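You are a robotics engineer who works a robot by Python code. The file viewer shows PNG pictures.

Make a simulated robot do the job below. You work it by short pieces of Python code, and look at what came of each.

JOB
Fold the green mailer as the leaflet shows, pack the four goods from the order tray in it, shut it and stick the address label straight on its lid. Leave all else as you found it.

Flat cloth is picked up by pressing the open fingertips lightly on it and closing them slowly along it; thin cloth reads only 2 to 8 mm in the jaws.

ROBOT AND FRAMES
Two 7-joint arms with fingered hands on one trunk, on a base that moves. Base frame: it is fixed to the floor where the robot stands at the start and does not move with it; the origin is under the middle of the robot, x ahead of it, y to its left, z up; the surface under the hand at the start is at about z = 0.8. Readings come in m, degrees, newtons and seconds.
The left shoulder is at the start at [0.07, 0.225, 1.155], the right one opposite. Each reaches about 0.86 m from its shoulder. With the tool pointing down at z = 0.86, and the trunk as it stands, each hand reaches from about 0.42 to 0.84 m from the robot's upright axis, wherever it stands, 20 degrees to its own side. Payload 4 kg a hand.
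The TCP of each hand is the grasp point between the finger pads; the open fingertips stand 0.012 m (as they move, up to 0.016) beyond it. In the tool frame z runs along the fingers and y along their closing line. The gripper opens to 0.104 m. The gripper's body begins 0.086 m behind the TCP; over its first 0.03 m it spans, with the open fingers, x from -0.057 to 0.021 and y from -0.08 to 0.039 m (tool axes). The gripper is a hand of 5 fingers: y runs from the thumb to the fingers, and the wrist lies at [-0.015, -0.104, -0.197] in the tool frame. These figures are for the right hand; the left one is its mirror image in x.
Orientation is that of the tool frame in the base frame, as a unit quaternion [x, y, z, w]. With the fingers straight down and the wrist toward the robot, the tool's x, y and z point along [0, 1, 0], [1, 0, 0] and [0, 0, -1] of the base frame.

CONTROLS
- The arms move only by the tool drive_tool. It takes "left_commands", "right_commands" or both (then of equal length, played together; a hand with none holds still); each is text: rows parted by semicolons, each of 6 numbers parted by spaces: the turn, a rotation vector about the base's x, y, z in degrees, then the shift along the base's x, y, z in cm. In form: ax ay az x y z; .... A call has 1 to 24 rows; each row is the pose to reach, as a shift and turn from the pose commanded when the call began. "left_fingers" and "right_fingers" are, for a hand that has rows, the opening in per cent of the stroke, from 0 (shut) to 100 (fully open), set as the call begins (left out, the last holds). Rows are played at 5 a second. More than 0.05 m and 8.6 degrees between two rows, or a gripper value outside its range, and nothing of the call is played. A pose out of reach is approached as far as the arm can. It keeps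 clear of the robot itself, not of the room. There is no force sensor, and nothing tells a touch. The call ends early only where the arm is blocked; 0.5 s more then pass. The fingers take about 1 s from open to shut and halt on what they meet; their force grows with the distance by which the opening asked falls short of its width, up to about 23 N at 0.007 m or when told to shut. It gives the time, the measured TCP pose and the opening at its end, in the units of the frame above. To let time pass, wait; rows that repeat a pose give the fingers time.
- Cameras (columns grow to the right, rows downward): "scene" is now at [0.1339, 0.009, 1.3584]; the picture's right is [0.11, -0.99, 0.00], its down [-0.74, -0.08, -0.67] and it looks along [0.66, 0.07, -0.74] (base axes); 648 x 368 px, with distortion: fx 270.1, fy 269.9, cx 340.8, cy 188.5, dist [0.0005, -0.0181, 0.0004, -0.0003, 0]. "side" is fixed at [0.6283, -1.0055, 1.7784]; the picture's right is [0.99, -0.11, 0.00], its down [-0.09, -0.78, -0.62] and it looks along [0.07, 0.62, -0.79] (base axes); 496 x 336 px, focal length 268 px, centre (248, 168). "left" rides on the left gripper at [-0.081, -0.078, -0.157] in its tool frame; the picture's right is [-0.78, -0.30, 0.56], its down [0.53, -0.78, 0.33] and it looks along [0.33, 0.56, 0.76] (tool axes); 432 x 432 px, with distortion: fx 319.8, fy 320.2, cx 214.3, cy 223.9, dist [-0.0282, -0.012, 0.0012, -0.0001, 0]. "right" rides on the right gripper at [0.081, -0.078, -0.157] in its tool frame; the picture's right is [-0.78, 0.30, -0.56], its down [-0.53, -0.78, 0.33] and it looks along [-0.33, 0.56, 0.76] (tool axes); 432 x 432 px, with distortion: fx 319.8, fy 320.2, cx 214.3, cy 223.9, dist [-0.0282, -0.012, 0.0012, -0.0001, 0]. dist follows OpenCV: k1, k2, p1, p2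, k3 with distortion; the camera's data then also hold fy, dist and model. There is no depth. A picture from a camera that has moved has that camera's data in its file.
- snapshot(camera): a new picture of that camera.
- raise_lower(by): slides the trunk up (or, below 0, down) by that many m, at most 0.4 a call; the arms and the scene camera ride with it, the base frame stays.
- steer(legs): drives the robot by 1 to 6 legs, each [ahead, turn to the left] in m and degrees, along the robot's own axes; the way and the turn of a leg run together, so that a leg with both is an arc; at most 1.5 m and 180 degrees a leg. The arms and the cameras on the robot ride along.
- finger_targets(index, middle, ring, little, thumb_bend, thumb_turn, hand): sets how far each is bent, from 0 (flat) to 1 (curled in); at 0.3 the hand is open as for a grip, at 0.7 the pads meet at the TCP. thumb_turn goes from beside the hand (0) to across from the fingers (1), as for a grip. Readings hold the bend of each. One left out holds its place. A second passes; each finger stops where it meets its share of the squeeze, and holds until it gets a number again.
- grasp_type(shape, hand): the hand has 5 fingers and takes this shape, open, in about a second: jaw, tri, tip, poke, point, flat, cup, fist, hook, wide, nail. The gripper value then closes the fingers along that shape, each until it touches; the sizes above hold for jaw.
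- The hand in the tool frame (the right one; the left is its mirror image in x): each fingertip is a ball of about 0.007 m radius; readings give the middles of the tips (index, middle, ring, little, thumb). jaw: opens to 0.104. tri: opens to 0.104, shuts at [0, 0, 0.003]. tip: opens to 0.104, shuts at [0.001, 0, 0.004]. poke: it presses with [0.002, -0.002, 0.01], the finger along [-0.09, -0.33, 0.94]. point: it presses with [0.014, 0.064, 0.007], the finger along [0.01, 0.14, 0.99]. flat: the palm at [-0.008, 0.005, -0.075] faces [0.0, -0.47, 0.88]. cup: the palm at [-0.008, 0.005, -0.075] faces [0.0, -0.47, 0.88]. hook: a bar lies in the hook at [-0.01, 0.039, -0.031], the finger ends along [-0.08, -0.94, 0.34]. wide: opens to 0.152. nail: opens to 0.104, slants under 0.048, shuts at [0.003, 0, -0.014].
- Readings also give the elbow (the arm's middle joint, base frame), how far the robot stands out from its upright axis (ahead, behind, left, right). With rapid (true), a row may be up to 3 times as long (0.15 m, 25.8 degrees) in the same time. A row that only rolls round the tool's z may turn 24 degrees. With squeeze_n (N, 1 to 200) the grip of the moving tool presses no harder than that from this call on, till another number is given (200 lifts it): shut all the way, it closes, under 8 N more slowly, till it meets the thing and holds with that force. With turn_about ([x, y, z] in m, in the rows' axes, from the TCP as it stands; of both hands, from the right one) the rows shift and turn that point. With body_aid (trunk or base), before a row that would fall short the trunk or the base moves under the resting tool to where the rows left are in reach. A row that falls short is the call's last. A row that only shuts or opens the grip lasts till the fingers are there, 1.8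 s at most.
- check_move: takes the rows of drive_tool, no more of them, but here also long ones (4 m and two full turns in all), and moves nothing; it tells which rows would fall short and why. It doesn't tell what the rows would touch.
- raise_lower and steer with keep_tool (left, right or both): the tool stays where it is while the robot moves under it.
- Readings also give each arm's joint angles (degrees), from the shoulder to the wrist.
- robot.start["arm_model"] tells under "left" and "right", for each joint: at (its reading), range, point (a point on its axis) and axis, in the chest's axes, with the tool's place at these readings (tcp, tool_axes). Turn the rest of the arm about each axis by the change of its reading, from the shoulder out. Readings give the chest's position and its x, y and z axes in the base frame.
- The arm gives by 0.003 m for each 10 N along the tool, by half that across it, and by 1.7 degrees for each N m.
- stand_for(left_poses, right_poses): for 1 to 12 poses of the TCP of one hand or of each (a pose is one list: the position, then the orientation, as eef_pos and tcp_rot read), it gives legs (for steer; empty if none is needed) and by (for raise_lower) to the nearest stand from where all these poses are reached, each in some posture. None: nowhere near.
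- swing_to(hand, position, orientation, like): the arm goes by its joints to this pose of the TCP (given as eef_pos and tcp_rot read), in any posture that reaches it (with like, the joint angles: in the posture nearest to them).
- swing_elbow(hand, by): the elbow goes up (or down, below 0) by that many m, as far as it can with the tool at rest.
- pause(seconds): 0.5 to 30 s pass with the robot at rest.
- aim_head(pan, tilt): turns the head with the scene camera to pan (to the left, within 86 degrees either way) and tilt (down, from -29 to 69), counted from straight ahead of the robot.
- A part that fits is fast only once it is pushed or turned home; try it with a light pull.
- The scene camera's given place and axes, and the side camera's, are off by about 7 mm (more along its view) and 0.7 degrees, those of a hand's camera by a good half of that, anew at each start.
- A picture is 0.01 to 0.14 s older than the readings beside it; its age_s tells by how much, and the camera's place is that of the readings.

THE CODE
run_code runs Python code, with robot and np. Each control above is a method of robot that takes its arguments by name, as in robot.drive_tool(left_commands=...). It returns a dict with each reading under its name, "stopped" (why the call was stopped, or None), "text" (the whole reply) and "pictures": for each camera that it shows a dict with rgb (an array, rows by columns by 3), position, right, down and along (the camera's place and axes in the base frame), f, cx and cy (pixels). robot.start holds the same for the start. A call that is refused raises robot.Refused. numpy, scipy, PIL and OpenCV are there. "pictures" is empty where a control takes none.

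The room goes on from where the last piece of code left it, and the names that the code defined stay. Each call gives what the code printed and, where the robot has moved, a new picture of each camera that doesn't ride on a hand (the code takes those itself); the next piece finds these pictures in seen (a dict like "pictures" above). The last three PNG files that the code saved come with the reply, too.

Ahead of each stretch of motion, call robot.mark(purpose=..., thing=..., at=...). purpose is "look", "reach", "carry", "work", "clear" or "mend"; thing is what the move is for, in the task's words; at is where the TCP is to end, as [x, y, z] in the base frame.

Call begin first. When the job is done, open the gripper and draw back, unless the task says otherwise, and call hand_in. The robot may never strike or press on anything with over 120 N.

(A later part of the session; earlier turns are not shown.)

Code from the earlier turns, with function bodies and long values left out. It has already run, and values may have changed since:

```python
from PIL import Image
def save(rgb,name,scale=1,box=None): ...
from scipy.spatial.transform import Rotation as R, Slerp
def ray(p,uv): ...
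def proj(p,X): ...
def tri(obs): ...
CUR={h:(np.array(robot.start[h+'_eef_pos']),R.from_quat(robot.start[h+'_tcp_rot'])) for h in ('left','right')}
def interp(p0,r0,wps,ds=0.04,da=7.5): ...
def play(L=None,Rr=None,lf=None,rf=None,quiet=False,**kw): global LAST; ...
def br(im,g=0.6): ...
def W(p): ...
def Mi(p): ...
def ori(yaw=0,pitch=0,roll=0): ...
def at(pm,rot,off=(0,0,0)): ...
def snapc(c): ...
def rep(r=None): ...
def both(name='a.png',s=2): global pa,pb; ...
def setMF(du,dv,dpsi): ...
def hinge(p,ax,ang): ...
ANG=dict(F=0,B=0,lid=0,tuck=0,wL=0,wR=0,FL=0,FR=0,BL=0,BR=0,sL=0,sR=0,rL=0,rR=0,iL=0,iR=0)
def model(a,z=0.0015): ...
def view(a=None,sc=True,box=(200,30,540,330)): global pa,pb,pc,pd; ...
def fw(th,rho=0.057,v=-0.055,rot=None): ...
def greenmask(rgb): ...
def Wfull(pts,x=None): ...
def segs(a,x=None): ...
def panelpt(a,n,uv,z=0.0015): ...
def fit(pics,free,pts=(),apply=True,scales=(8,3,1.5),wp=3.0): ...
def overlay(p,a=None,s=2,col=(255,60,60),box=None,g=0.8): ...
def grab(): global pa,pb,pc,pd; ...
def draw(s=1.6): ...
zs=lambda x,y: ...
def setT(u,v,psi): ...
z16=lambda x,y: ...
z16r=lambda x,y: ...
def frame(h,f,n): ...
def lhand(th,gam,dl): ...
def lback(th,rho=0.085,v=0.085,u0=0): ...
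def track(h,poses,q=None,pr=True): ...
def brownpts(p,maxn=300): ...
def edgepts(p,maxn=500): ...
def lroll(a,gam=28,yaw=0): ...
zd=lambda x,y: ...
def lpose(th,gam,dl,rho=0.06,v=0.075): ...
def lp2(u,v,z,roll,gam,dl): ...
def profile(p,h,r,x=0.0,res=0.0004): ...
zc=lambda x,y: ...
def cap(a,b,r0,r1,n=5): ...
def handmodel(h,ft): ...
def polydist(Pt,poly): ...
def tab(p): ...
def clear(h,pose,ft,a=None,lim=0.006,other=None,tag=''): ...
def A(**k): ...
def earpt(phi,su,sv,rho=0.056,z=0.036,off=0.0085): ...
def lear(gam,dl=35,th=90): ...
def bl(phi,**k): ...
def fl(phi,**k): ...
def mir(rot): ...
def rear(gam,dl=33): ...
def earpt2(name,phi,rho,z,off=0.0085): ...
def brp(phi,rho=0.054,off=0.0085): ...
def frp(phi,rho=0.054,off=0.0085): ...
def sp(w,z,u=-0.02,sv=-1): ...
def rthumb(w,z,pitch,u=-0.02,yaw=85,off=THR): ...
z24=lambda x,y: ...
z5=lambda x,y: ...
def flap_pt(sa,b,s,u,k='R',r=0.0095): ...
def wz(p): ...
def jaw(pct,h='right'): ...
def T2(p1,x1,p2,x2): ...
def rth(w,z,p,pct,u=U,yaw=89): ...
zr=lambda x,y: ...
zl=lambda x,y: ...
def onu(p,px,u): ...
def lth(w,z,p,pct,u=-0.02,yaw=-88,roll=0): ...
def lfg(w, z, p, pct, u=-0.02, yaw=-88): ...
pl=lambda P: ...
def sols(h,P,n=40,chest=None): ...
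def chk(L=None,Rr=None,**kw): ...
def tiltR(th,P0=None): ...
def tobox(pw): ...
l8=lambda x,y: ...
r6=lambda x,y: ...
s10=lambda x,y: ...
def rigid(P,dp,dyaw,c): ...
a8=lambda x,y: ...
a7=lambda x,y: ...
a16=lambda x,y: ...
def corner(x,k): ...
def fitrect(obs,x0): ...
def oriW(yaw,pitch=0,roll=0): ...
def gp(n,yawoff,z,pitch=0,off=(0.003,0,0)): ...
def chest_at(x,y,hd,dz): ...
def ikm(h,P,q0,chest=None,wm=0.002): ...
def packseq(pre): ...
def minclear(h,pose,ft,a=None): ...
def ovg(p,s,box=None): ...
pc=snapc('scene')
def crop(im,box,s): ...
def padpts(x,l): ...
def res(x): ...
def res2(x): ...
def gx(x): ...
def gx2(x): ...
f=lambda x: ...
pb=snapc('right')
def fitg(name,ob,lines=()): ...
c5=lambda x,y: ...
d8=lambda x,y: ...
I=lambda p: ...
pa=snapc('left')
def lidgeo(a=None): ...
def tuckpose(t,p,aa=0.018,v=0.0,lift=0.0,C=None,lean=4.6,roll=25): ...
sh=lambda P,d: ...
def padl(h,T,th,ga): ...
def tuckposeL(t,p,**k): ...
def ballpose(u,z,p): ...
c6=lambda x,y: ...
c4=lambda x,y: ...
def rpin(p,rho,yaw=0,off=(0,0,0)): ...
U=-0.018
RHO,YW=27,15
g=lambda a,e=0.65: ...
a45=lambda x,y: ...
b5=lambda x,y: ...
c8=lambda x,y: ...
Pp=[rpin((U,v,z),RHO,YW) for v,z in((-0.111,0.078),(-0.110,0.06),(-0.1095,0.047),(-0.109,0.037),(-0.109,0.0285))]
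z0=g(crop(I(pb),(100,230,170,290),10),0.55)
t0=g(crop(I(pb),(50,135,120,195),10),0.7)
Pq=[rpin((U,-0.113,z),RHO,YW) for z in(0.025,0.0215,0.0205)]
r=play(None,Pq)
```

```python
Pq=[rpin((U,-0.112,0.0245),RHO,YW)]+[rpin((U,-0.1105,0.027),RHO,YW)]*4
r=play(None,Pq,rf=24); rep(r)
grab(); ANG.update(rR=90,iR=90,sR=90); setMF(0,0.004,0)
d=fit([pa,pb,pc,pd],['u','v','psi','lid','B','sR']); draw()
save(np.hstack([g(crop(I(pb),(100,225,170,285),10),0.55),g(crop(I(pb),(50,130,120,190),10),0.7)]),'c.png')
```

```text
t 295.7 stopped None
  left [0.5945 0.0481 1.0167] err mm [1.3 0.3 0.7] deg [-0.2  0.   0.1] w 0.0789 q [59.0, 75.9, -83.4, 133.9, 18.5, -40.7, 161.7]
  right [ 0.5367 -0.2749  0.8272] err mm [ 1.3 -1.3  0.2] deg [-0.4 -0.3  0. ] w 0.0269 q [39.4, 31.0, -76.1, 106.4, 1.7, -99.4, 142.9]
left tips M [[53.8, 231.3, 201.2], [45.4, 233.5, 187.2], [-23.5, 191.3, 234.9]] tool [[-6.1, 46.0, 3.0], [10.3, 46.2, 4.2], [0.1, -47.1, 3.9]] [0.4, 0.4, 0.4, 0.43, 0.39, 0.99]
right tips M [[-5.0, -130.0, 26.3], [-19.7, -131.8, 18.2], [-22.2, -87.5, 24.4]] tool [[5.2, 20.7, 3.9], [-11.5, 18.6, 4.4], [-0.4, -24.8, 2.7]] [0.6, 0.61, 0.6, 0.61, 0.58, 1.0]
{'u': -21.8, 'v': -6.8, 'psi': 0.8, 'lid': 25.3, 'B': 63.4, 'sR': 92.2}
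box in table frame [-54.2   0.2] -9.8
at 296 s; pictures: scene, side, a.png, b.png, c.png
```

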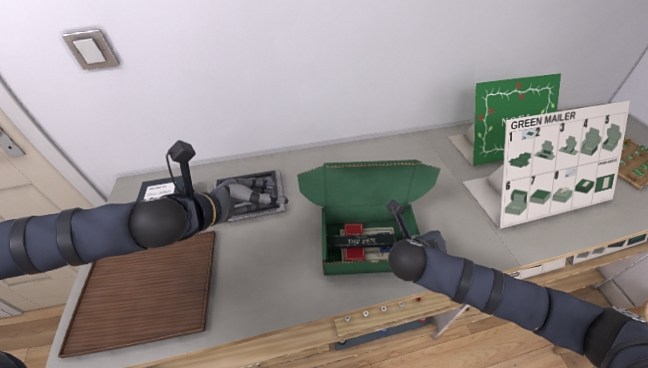

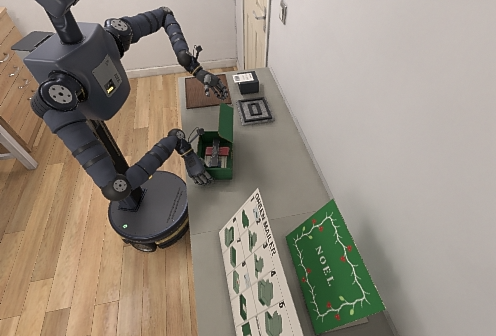

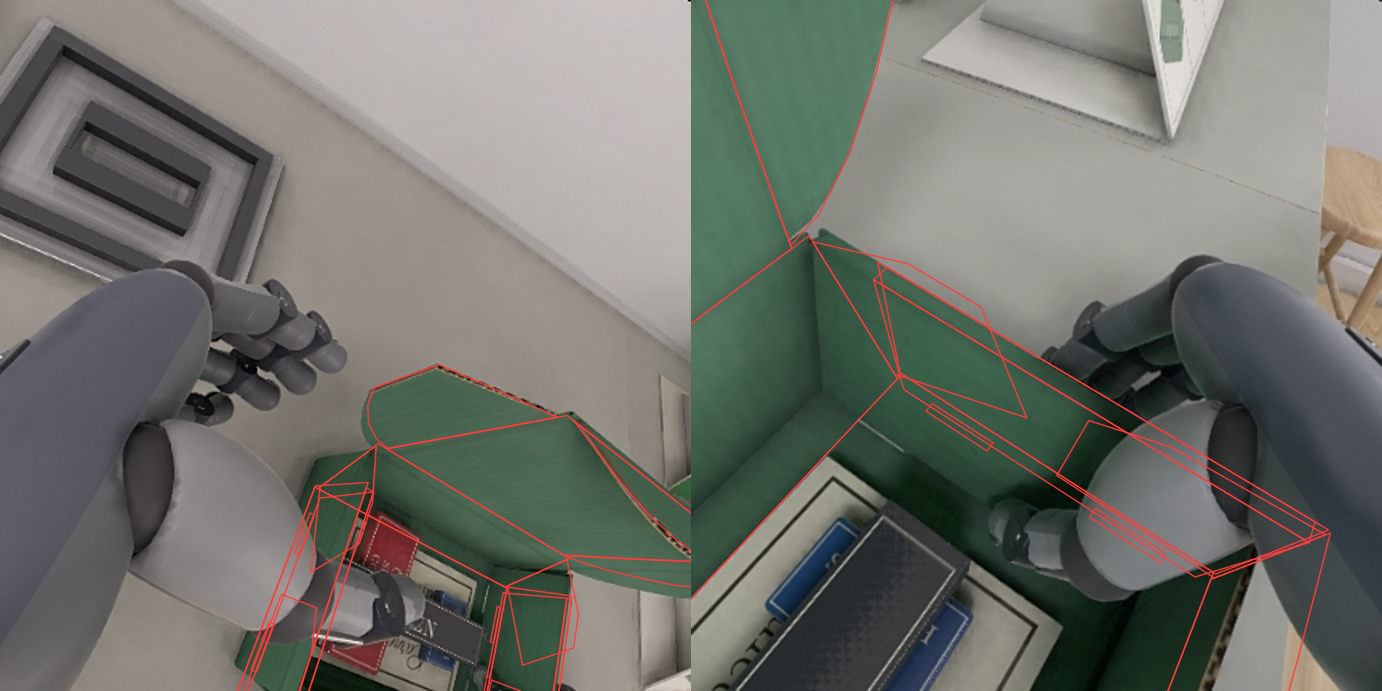

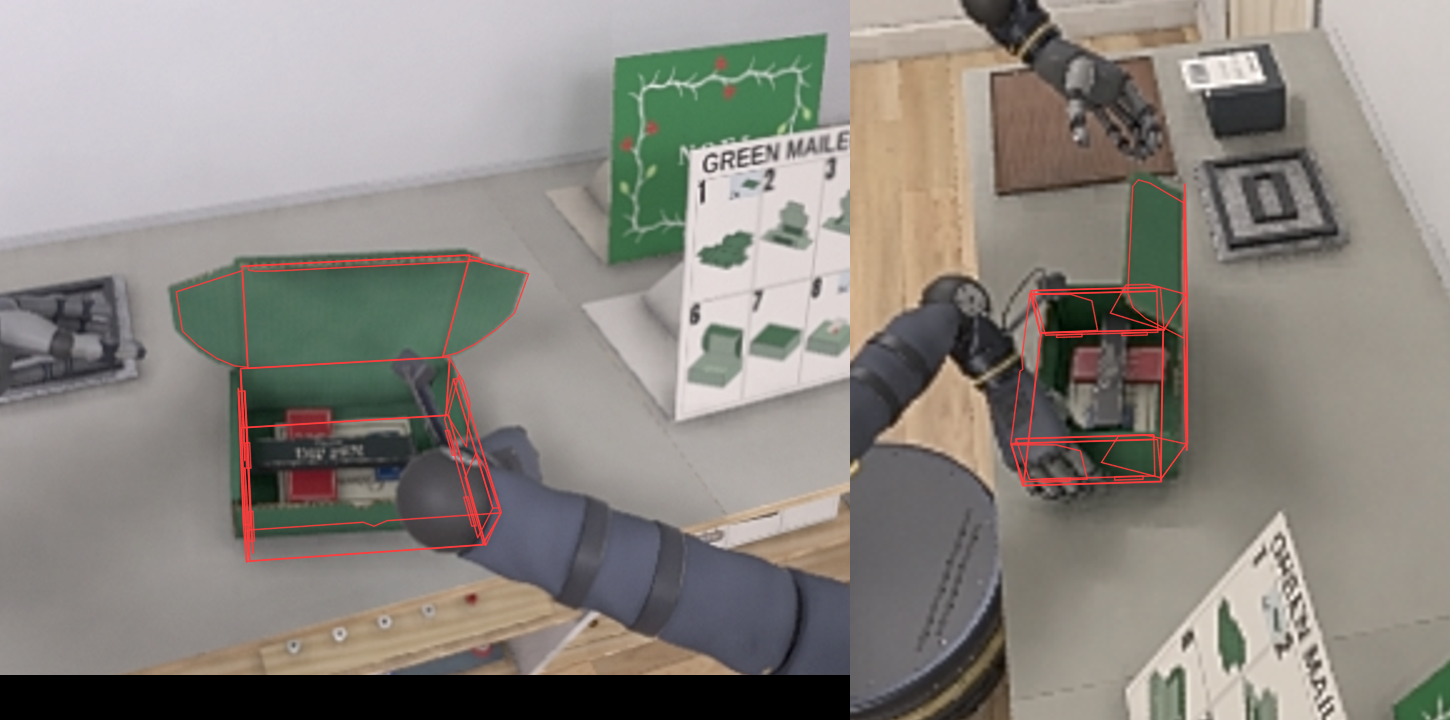

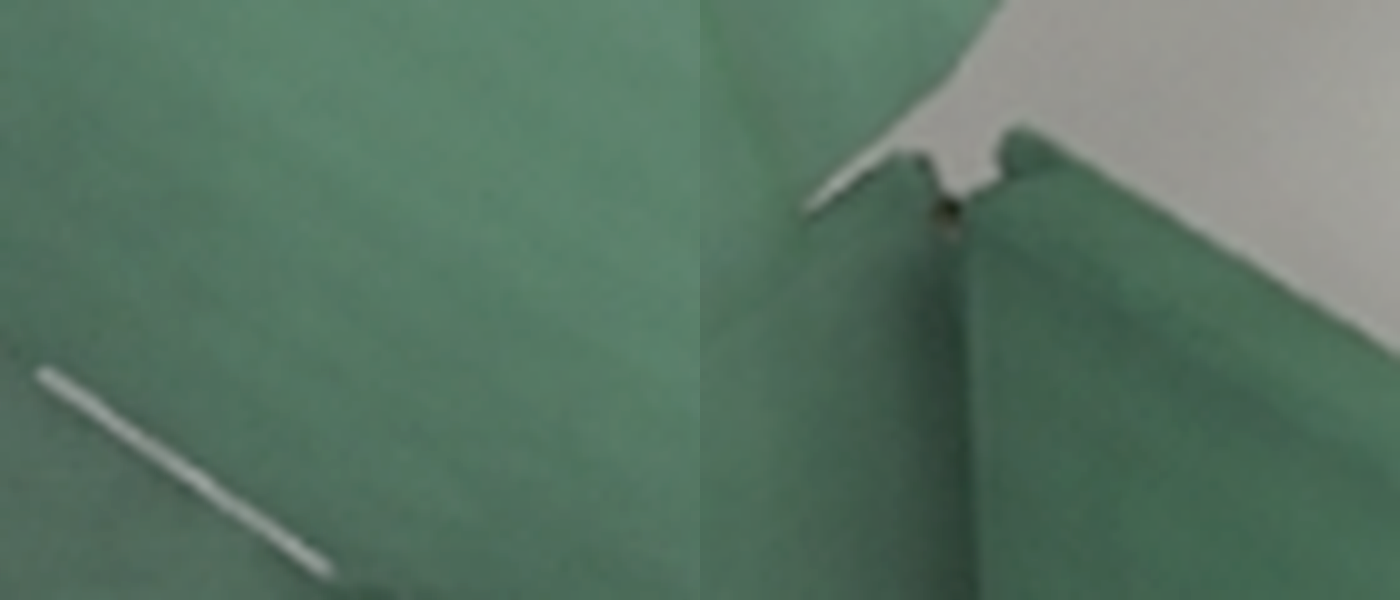

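```python
setT(-32.5,3.5,-10.6); ANG.update(F=88.5,B=86.5,lid=3,sR=89,rR=80,iR=82)
grab()
save(g(crop(I(pb),(50,130,200,330),6),0.7),'a.png')
save(g(crop(I(pa),(250,330,380,432),9),0.6),'b.png')
for rr in (100,90,80,70,60):
    a=A(rR=rr,iR=162-rr); p0_=proj(pb,Wfull(panelpt(a,'rR',(0.074,-0.192))))[0]; p1_=proj(pb,Wfull(panelpt(a,'rR',(0.074,-0.1985))))[0]; t_=proj(pb,Wfull(panelpt(a,'iR',(0.053,-0.272),0)))[0]
    print(rr,np.round(p0_,1),np.round(p1_-p0_,1),np.round(t_,1))
print(Mi(pb['position']))
```

```text
100 [ 91.5 152. ] [-8.6  8.2] [ 99.5 273.1]
90 [ 91.5 152. ] [-9.1  6.7] [ 99.1 272.5]
80 [ 91.5 152. ] [-9.4  5. ] [ 99.  271.6]
70 [ 91.5 152. ] [-9.4  3.2] [ 99.  270.6]
60 [ 91.5 152. ] [-9.   1.2] [ 99.3 269.3]
[-0.0328 -0.0401  0.203 ]
at 296 s; pictures: a.png, b.png
```

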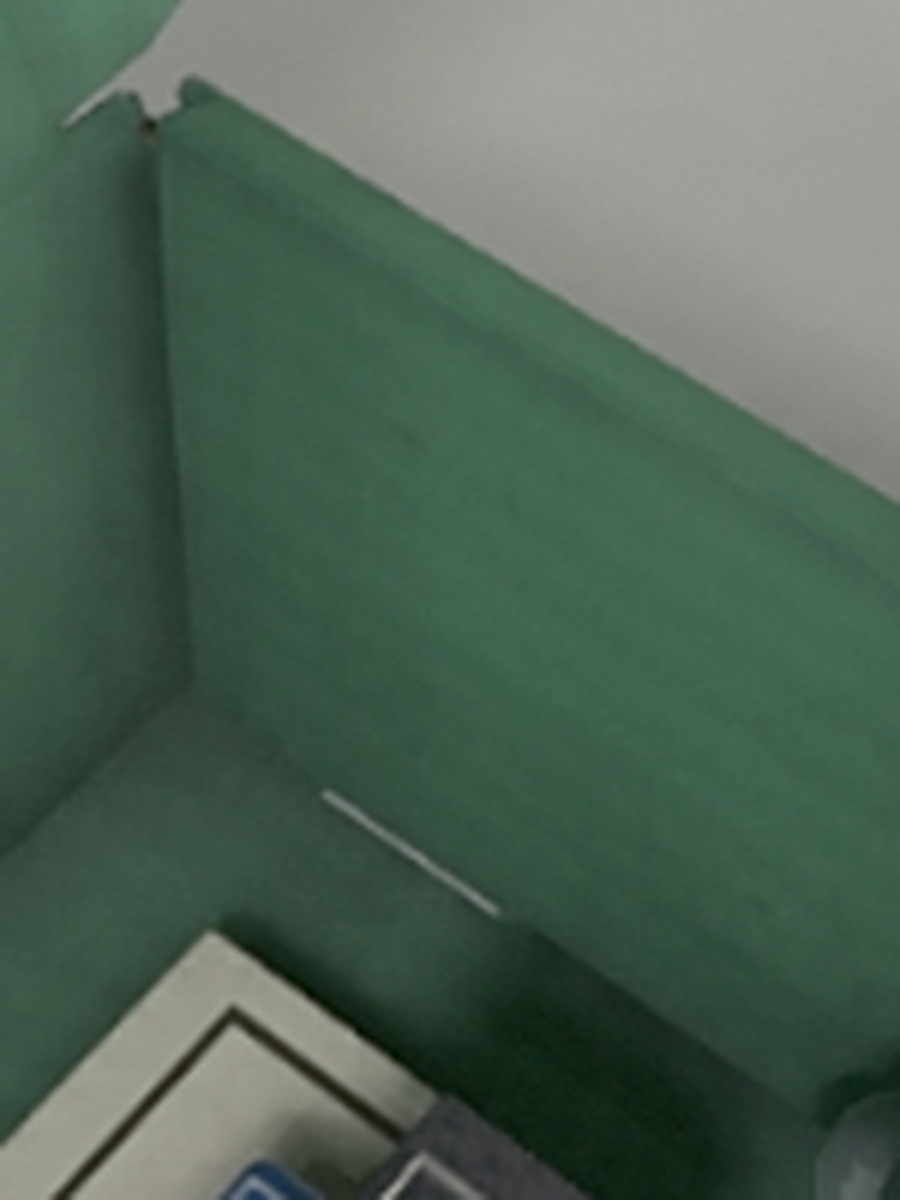

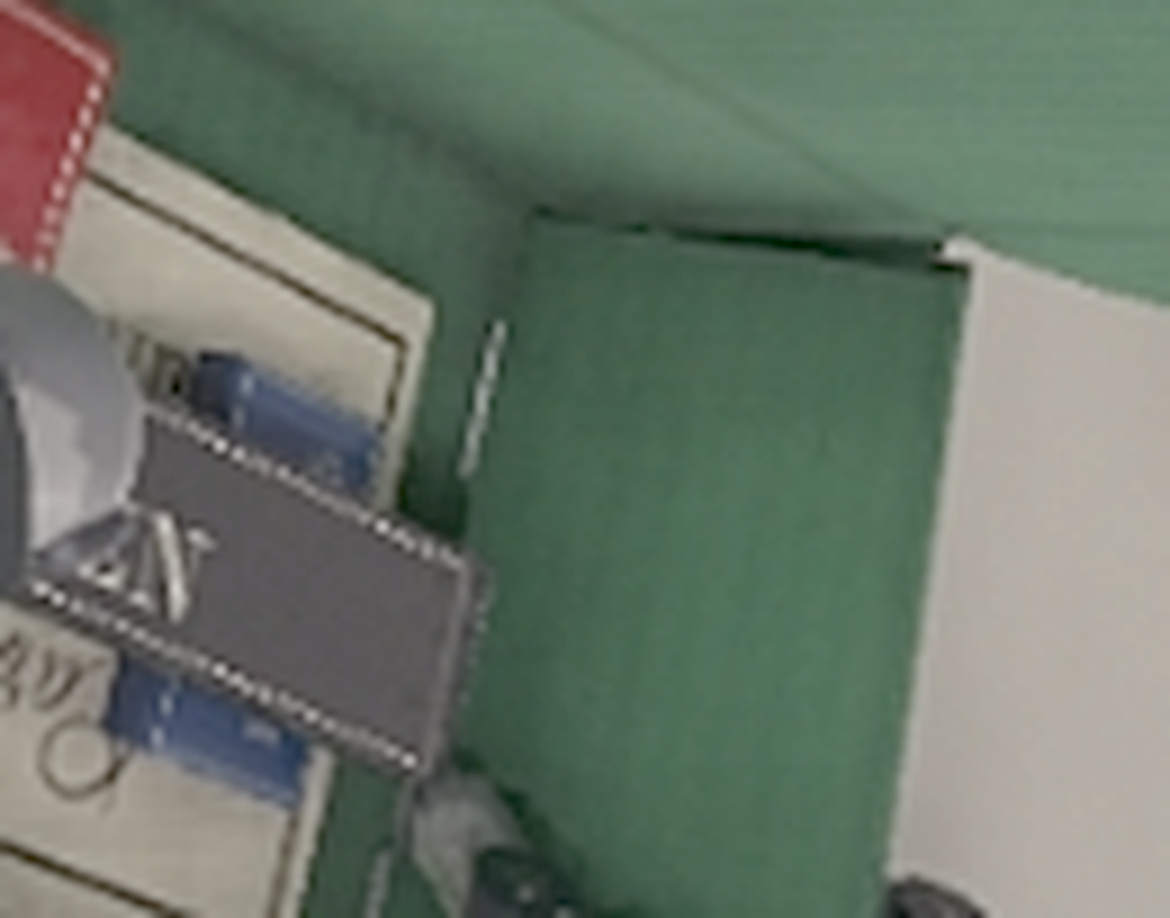

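```python
def subpix_line(p,a,b,n=9):
    im=np.asarray(p['rgb']).astype(float)[...,0]; a,b=np.array(a),np.array(b); d=(b-a)/np.linalg.norm(b-a); nn=np.array([-d[1],d[0]]); out=[]
    from scipy.ndimage import map_coordinates
    for t in np.linspace(0.12,0.88,n):
        c=a+(b-a)*t; s=np.linspace(-3,3,31); q=c+s[:,None]*nn; val=map_coordinates(im,[q[:,1],q[:,0]],order=1); val=np.clip(val-np.percentile(val,50),0,None)
        out.append(c+nn*(s@val)/val.sum())
    return np.array(out)
ra=lambda x,y:np.array((50+x/6-0.5,130+y/6-0.5)); lb=lambda x,y:np.array((250+x/9-0.5,330+y/9-0.5))
def planeof(p,pts):
    R_=np.array([ray(p,x) for x in pts]).reshape(len(pts),-1)[:,-3:]; n=np.cross(R_[0],R_[-1]); return n/np.linalg.norm(n)
def t2(x1,x2):
    out=tri([(pb,x1),(pa,x2)]); return out
try:
    print(t2(ra(213,928),lb(432,300)))
except Exception as e: print(e)
```

```text
(array([ 0.6054, -0.2402,  0.8102]), [array([2.4, 3.2]), array([ 1.1, -1.3])])
at 296 s; pictures: none, as the robot has not moved
```

```python
T=lambda x1,x2:Mi(tri([(pb,x1),(pa,x2)])[0])*1000
padc=T(ra(213,928),lb(432,300)); padi=T(ra(233,1008),lb(405,343))
l1=subpix_line(pb,ra(323,793),ra(498,913)); l2=subpix_line(pa,lb(502,322),lb(466,478))
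tabf=T(l1[0]+(l1[0]-l1[-1])*0.158,l2[0]+(l2[0]-l2[-1])*0.158); tabn=T(l1[-1]-(l1[0]-l1[-1])*0.158,l2[-1]-(l2[0]-l2[-1])*0.158)
wallc=T(ra(195,85),lb(965,272)); flapc=T(ra(192,680),lb(535,215))
print('pad',padc.round(1),padi.round(1)); print('tab',tabf.round(1),tabn.round(1)); print('wall',wallc.round(1),'flap corner',flapc.round(1))
```

```text
pad [ 50.  -75.6  10.2] [ 41.7 -70.3  11.6]
tab [ 52.6 -93.9   8.6] [ 28.1 -94.1   8.1]
wall [  75.4 -116.4   78.5] flap corner [ 71.1 -94.5  11.1]
at 296 s; pictures: none, as the robot has not moved
```

```python
setT(-32.8,4.8,-10.6)
Arest=A(sR=86.5,rR=67,iR=76,tuck=53,B=86.5,lid=3)
c0=Mi(CUR['right'][0]); print(c0)
upw=[(W((c0[0],c0[1]-dv,z)),CUR['right'][1]) for dv,z in((0.0005,0.042),(0.002,0.06),(0.003,0.08),(0.004,0.105))]
midR=at((-0.03,-0.16,0.125),ori(10,12))
HV=at((-0.015,-0.112,0.112),ori(90,3))
LR=upw+interp(*upw[-1],[midR,HV],0.04,8.2); print(len(LR))
for i,p in enumerate(LR): clear('right',p,jaw(30),Arest,lim=0.010 if i>2 else 0.002,tag='R%d'%i)
q=track('right',LR[3::2]+[HV,at((-0.015,-0.112,0.035),ori(90,3))])
chk(None,LR)
```

```text
[-0.0163 -0.1162  0.027 ]
25
R0 iR/th -8; iR/thT -2
R1 iR/thT -6
R2 
R3 
R4 
R5 
R6 
R7 
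R8 
R9 
R10 
R11 
R12 
R13 
R14 
R15 
R16 
R17 
R18 
R19 
R20 
R21 
R22 
R23 
R24 
[  45   33  -71  116    8 -109  138] e0.000 elbow [-0.29 -0.32  0.24] wrist [-0.143 -0.046  0.274]
[  47   39  -76  120    7 -100  128] e0.000 elbow [-0.3  -0.35  0.26] wrist [-0.159 -0.07   0.273]
[ 50  45 -79 123   7 -90 117] e0.000 elbow [-0.31 -0.37  0.29] wrist [-0.171 -0.098  0.274]
[ 53  51 -82 125   8 -78 105] e0.000 elbow [-0.33 -0.4   0.31] wrist [-0.178 -0.128  0.278]
[ 56  57 -85 125  11 -66  91] e0.000 elbow [-0.35 -0.41  0.34] wrist [-0.178 -0.158  0.284]
[ 61  61 -88 124  18 -53  75] e0.000 elbow [-0.36 -0.43  0.36] wrist [-0.173 -0.187  0.292]
[ 68  63 -93 121  29 -40  56] e0.000 elbow [-0.36 -0.43  0.38] wrist [-0.158 -0.211  0.297]
[  77   62 -102  115   52  -28   28] e0.000 elbow [-0.35 -0.43  0.4 ] wrist [-0.132 -0.23   0.299]
[ 76  59 -98 107  86 -29 -15] e0.000 elbow [-0.33 -0.42  0.39] wrist [-0.098 -0.241  0.301]
[ 72  54 -91  99 105 -41 -45] e0.000 elbow [-0.31 -0.41  0.38] wrist [-0.06  -0.243  0.302]
[ 71  48 -88  90 113 -54 -63] e0.000 elbow [-0.28 -0.39  0.37] wrist [-0.02  -0.235  0.303]
[ 72  44 -87  86 116 -61 -70] e0.000 elbow [-0.26 -0.38  0.37] wrist [ 0.    -0.227  0.303]
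[ 64  40 -88  78 115 -56 -78] e0.000 elbow [-0.26 -0.36  0.33] wrist [ 0.    -0.227  0.226]
Traceback (most recent call last):
  File "code206", line 10, in <module>
    chk(None,LR)
    ~~~^^^^^^^^^
  File "code97", line 5, in chk
    r=robot.check_move(**a); print('\n'.join(l for l in r['text'].split('\n') if 'fingertips at' not in l)); return r
Refused: the rows must be a list of 1 to 24 entries
at 296 s; pictures: none, as the robot has not moved
```

```python
LR=upw[:1]+upw[2:]+interp(*upw[-1],[midR,HV],0.04,8.4); print(len(LR))
if len(LR)<=24: chk(None,LR)
robot.mark(purpose='mend',thing='green mailer: right inner flap',at=at((-0.015,-0.113,0.035),ori(90,3))[0].tolist())
r=play(None,LR)
r=robot.finger_targets(index=0.53,middle=1.0,ring=1.0,little=1.0,thumb_bend=0.56,hand='right'); LAST=r
print(r['right_bend'],np.round(r['right_fingertips'],4))
grab(); ANG.update(Arest); draw()
save(g(crop(I(pb),(120,130,360,400),4),0.7),'c.png')
```

```text
24
every row is in reach
t 301.1 stopped None
  left [0.5942 0.0476 1.0167] err mm [ 1.  -0.2  0.7] deg [-0.2  0.   0.1] w 0.0789 q [58.7, 75.7, -83.5, 133.7, 17.9, -40.5, 162.0]
  right [ 0.5379 -0.2724  0.9124] err mm [ 0.8 -2.8  0.4] deg [ 0.3 -0.   0.2] w 0.0247 q [79.5, 43.6, -99.5, 85.1, 124.5, -55.5, -75.0]
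[0.53, 0.82, 0.81, 0.8, 0.58, 1.0] [[ 0.0066  0.0294  0.0039]
 [-0.0092 -0.0164 -0.0196]
 [-0.0239 -0.0145 -0.0212]
 [-0.0353 -0.0109 -0.0259]
 [-0.0012 -0.0262  0.0036]]
at 302 s; pictures: scene, side, a.png, b.png, c.png
```

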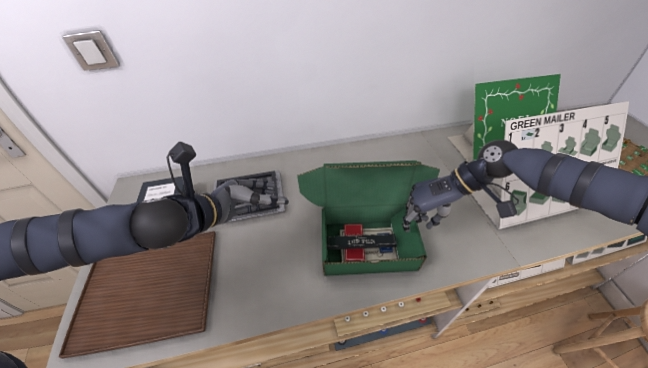

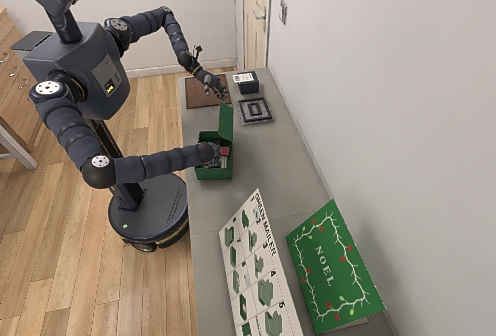

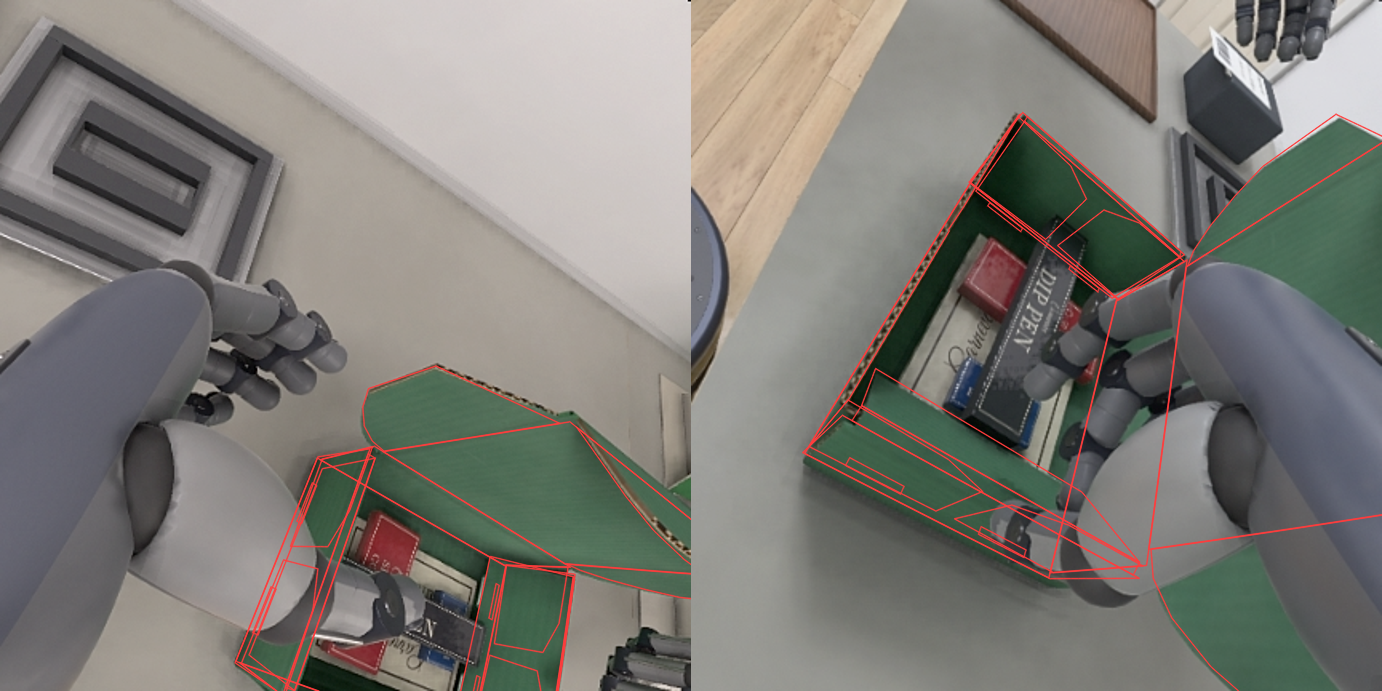

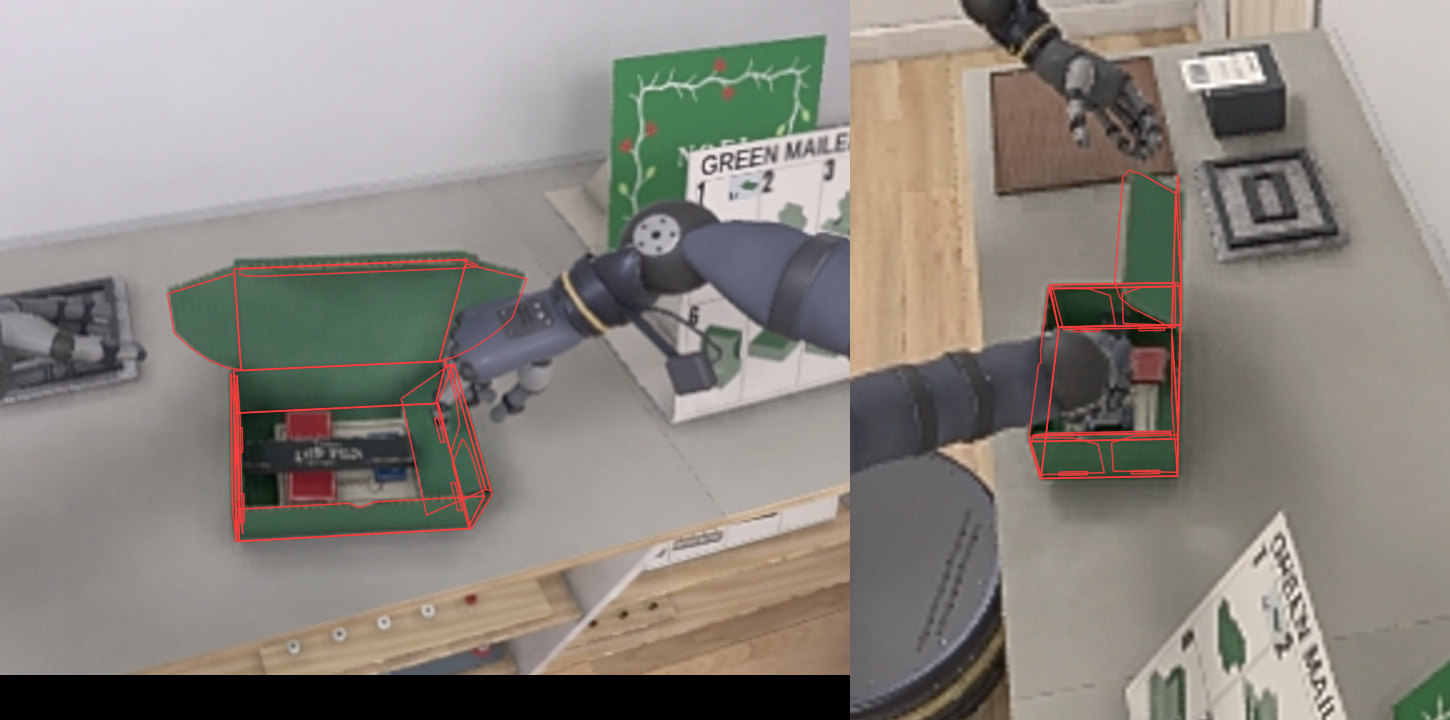

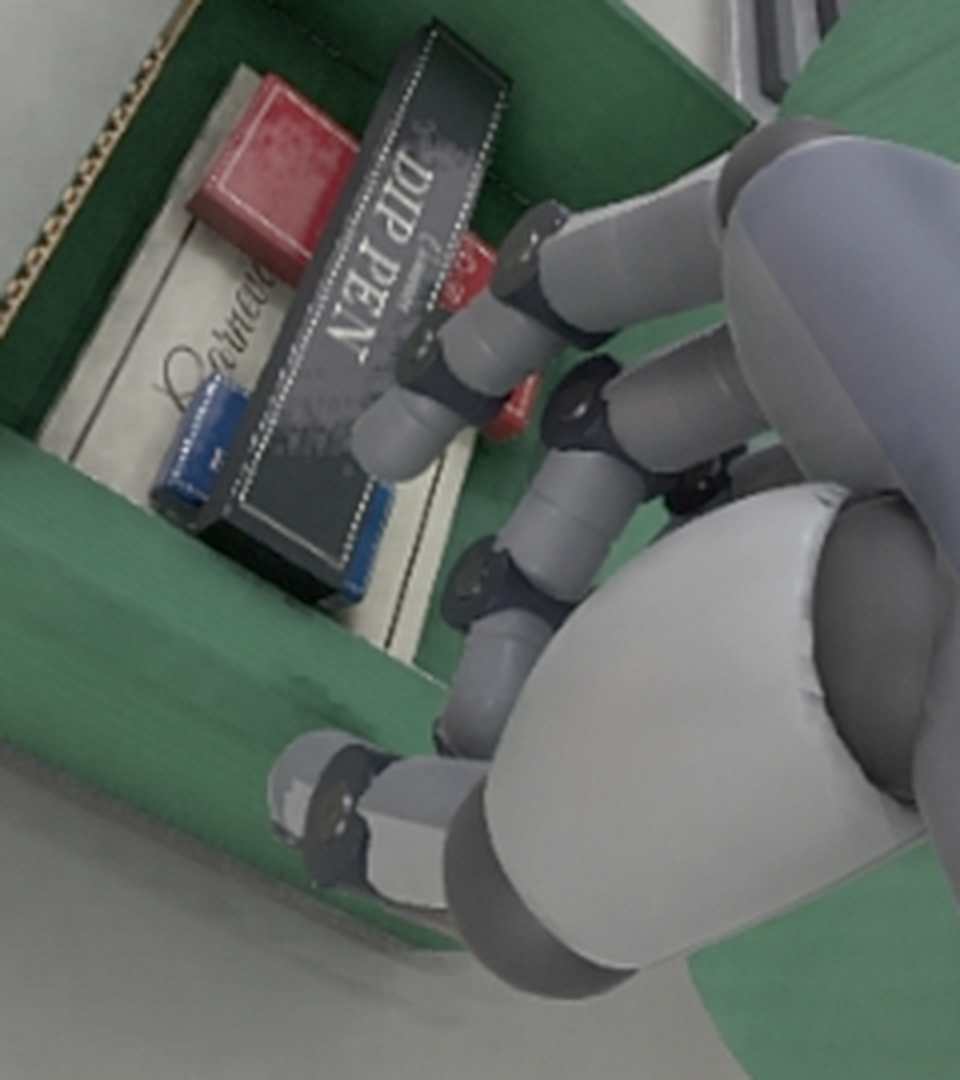

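```python
grab()
save(np.hstack([g(crop(I(pb),(120,130,360,400),3.4),0.7),g(crop(I(pc),(385,165,475,255),10.2),0.7)]),'c.png')
rr=robot.check_move(right_commands='0 0 0 0 0 -1'); print(rr['text']); print(list(rr.keys()))
```

```text
Traceback (most recent call last):
  File "code208", line 2, in <module>
    save(np.hstack([g(crop(I(pb),(120,130,360,400),3.4),0.7),g(crop(I(pc),(385,165,475,255),10.2),0.7)]),'c.png')
         ~~~~~~~~~^^^^^^^^^^^^^^^^^^^^^^^^^^^^^^^^^^^^^^^^^^^^^^^^^^^^^^^^^^^^^^^^^^^^^^^^^^^^^^^^^^^^^^
ValueError: all the input array dimensions except for the concatenation axis must match exactly, but along dimension 0, the array at index 0 has size 918 and the array at index 1 has size 917
at 302 s; pictures: none, as the robot has not moved
```

```python
save(g(crop(I(pb),(120,130,360,400),4),0.7),'c.png'); save(g(crop(I(pc),(385,165,475,255),10),0.7),'b.png')
rr=robot.check_move(right_commands='0 0 0 0 0 -1'); print(rr['text']); print(list(rr.keys()))
```

```text
every row is in reach
right fingertips at the last pose, as now bent (base frame): [[0.534, -0.242, 0.9], [0.546, -0.289, 0.921], [0.56, -0.29, 0.922], [0.571, -0.287, 0.927], [0.536, -0.297, 0.898]]
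['stopped', 'text', 'every row is in reach', 'right fingertips at the last pose, as now bent (base frame)', 'pictures']
at 302 s; pictures: scene, side, c.png, b.png
```

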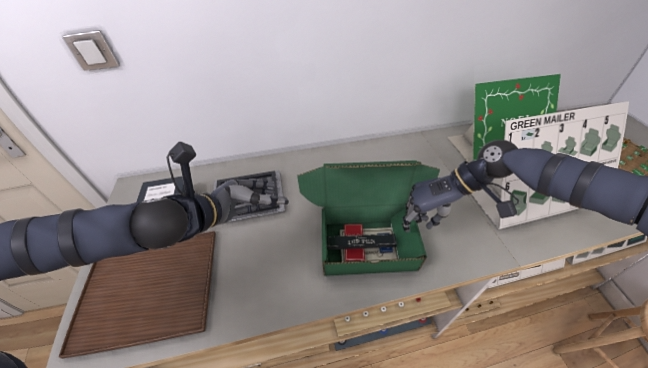

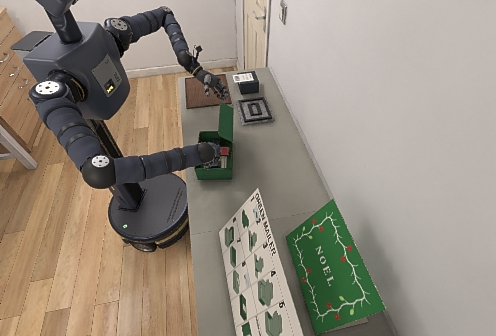

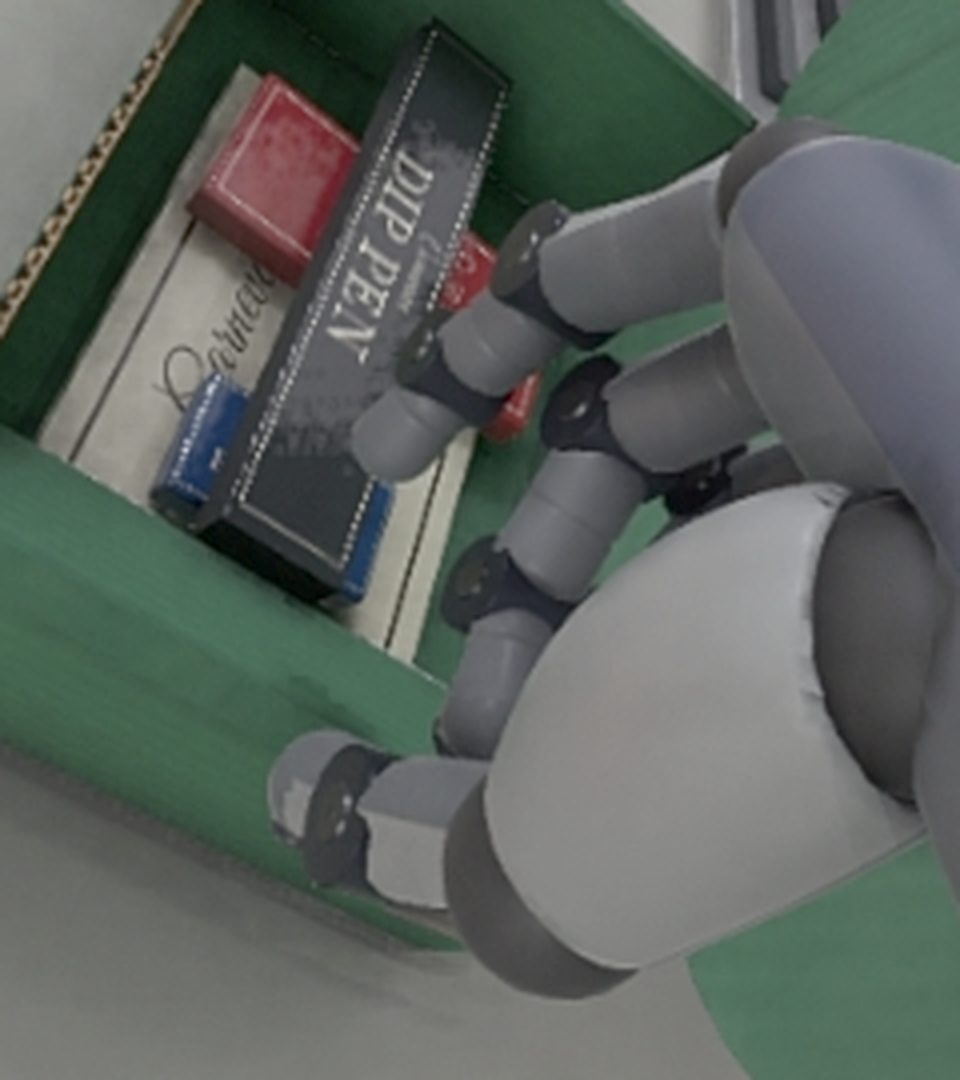

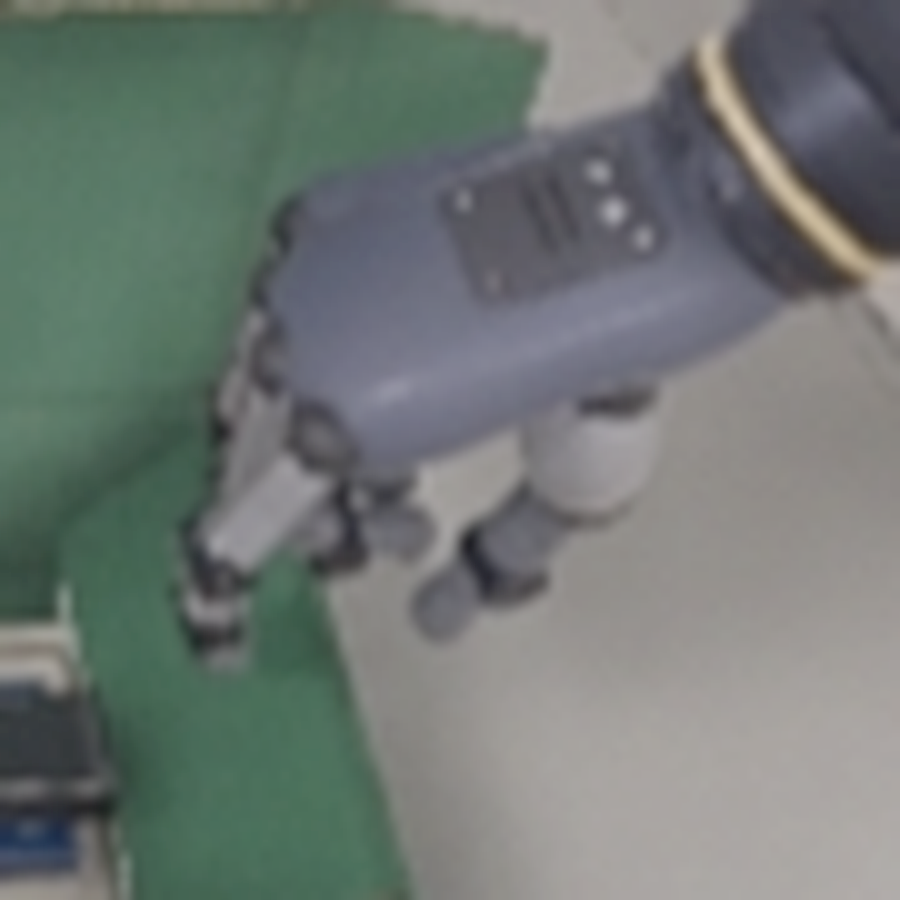

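```python
tp=np.array(LAST['right_eef_pos']); tr=R.from_quat(LAST['right_tcp_rot'])
def ontool(p,px,x0):
    o,d=ray(p,px); o=tr.inv().apply(o-tp); d=tr.inv().apply(d); return o+d*(x0-o[0])/d[0]
k4=lambda x,y:(120+x/4-0.5,130+y/4-0.5)
for nm,px,x0 in(('midDIP',(472,585),-0.001),('midPIP',(575,405),0.0),('midtip',(478,715),-0.0092),('idxtip',(395,440),0.0066),('idxDIP',(422,355),0.015),('idxPIP',(520,255),0.018)):
    print(nm,np.round(ontool(pb,k4(*px),x0)*1000,1))
a45=lambda x,y:(x/1.6-0.5,y/1.6-0.5)
pts=[(pb,'base',(-.078,-.1195,0),a45(805-691,457)),(pb,'F',(-.15,-.1155,0),a45(843-691,407))]
save(overlay(pb,s=6,box=(55,215,215,345)),'a.png'); save(g(crop(I(pb),(55,215,215,345),6)),'b.png')
```

```text
midDIP [ -1.    1.2 -17.6]
midPIP [  0.   26.1 -32.1]
midtip [ -9.2 -13.9 -15.2]
idxtip [ 6.6 29.4  5.1]
idxDIP [ 15.   34.  -11.3]
idxPIP [ 18.   38.5 -36.4]
at 302 s; pictures: a.png, b.png
```

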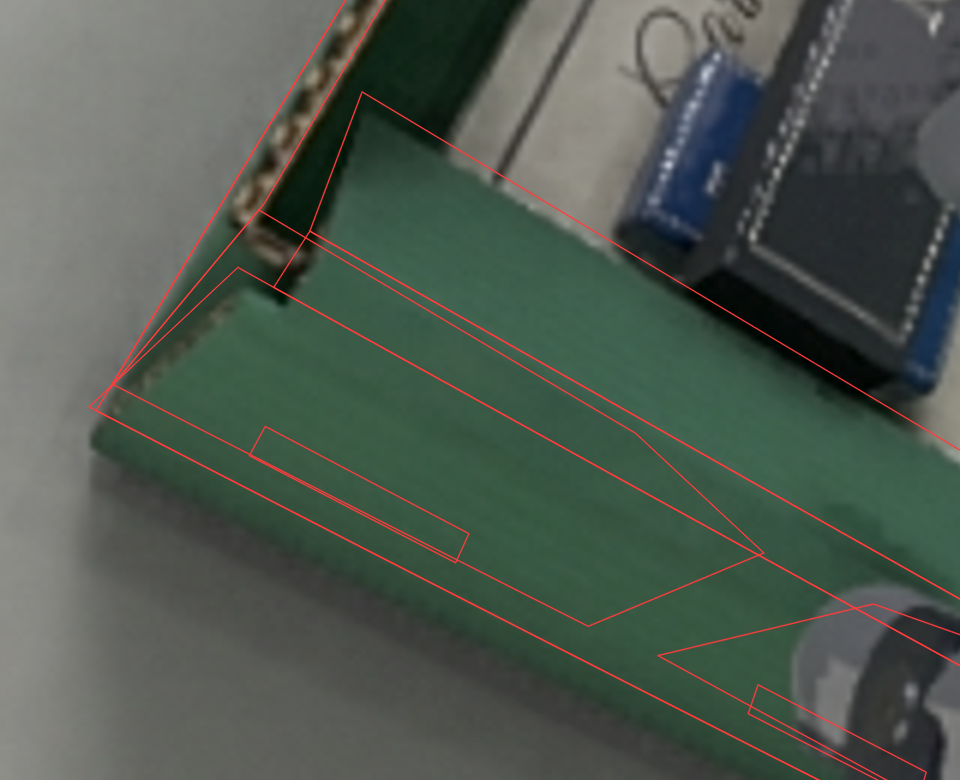

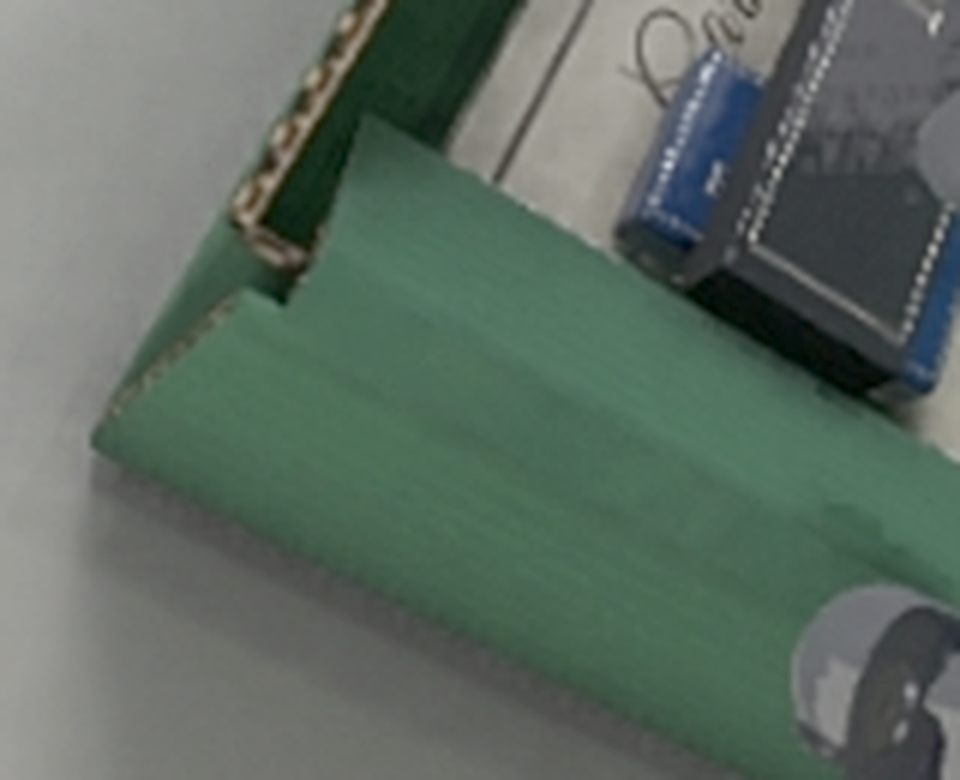

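```python
setT(-32.5,1.5,-10.6); grab(); draw(2.0)
save(np.hstack([br(I(pa).resize((864,864),Image.BICUBIC),0.8),br(I(pb).resize((864,864),Image.BICUBIC),0.8)]),'c.png')
rep()
```

```text
left tips M [[54.6, 228.5, 201.1], [46.2, 230.7, 187.1], [-22.7, 188.5, 234.8]] tool [[-6.1, 46.0, 3.0], [10.3, 46.2, 4.2], [0.1, -47.1, 3.9]] [0.4, 0.4, 0.4, 0.43, 0.39, 0.99]
right tips M [[-21.3, -82.0, 110.1], [-5.4, -129.0, 130.9], [-13.4, -137.5, 107.2]] tool [[6.6, 29.4, 3.9], [-9.2, -16.4, -19.6], [-1.2, -26.2, 3.6]] [0.53, 0.82, 0.81, 0.8, 0.58, 1.0]
at 302 s; pictures: a.png, b.png, c.png
```

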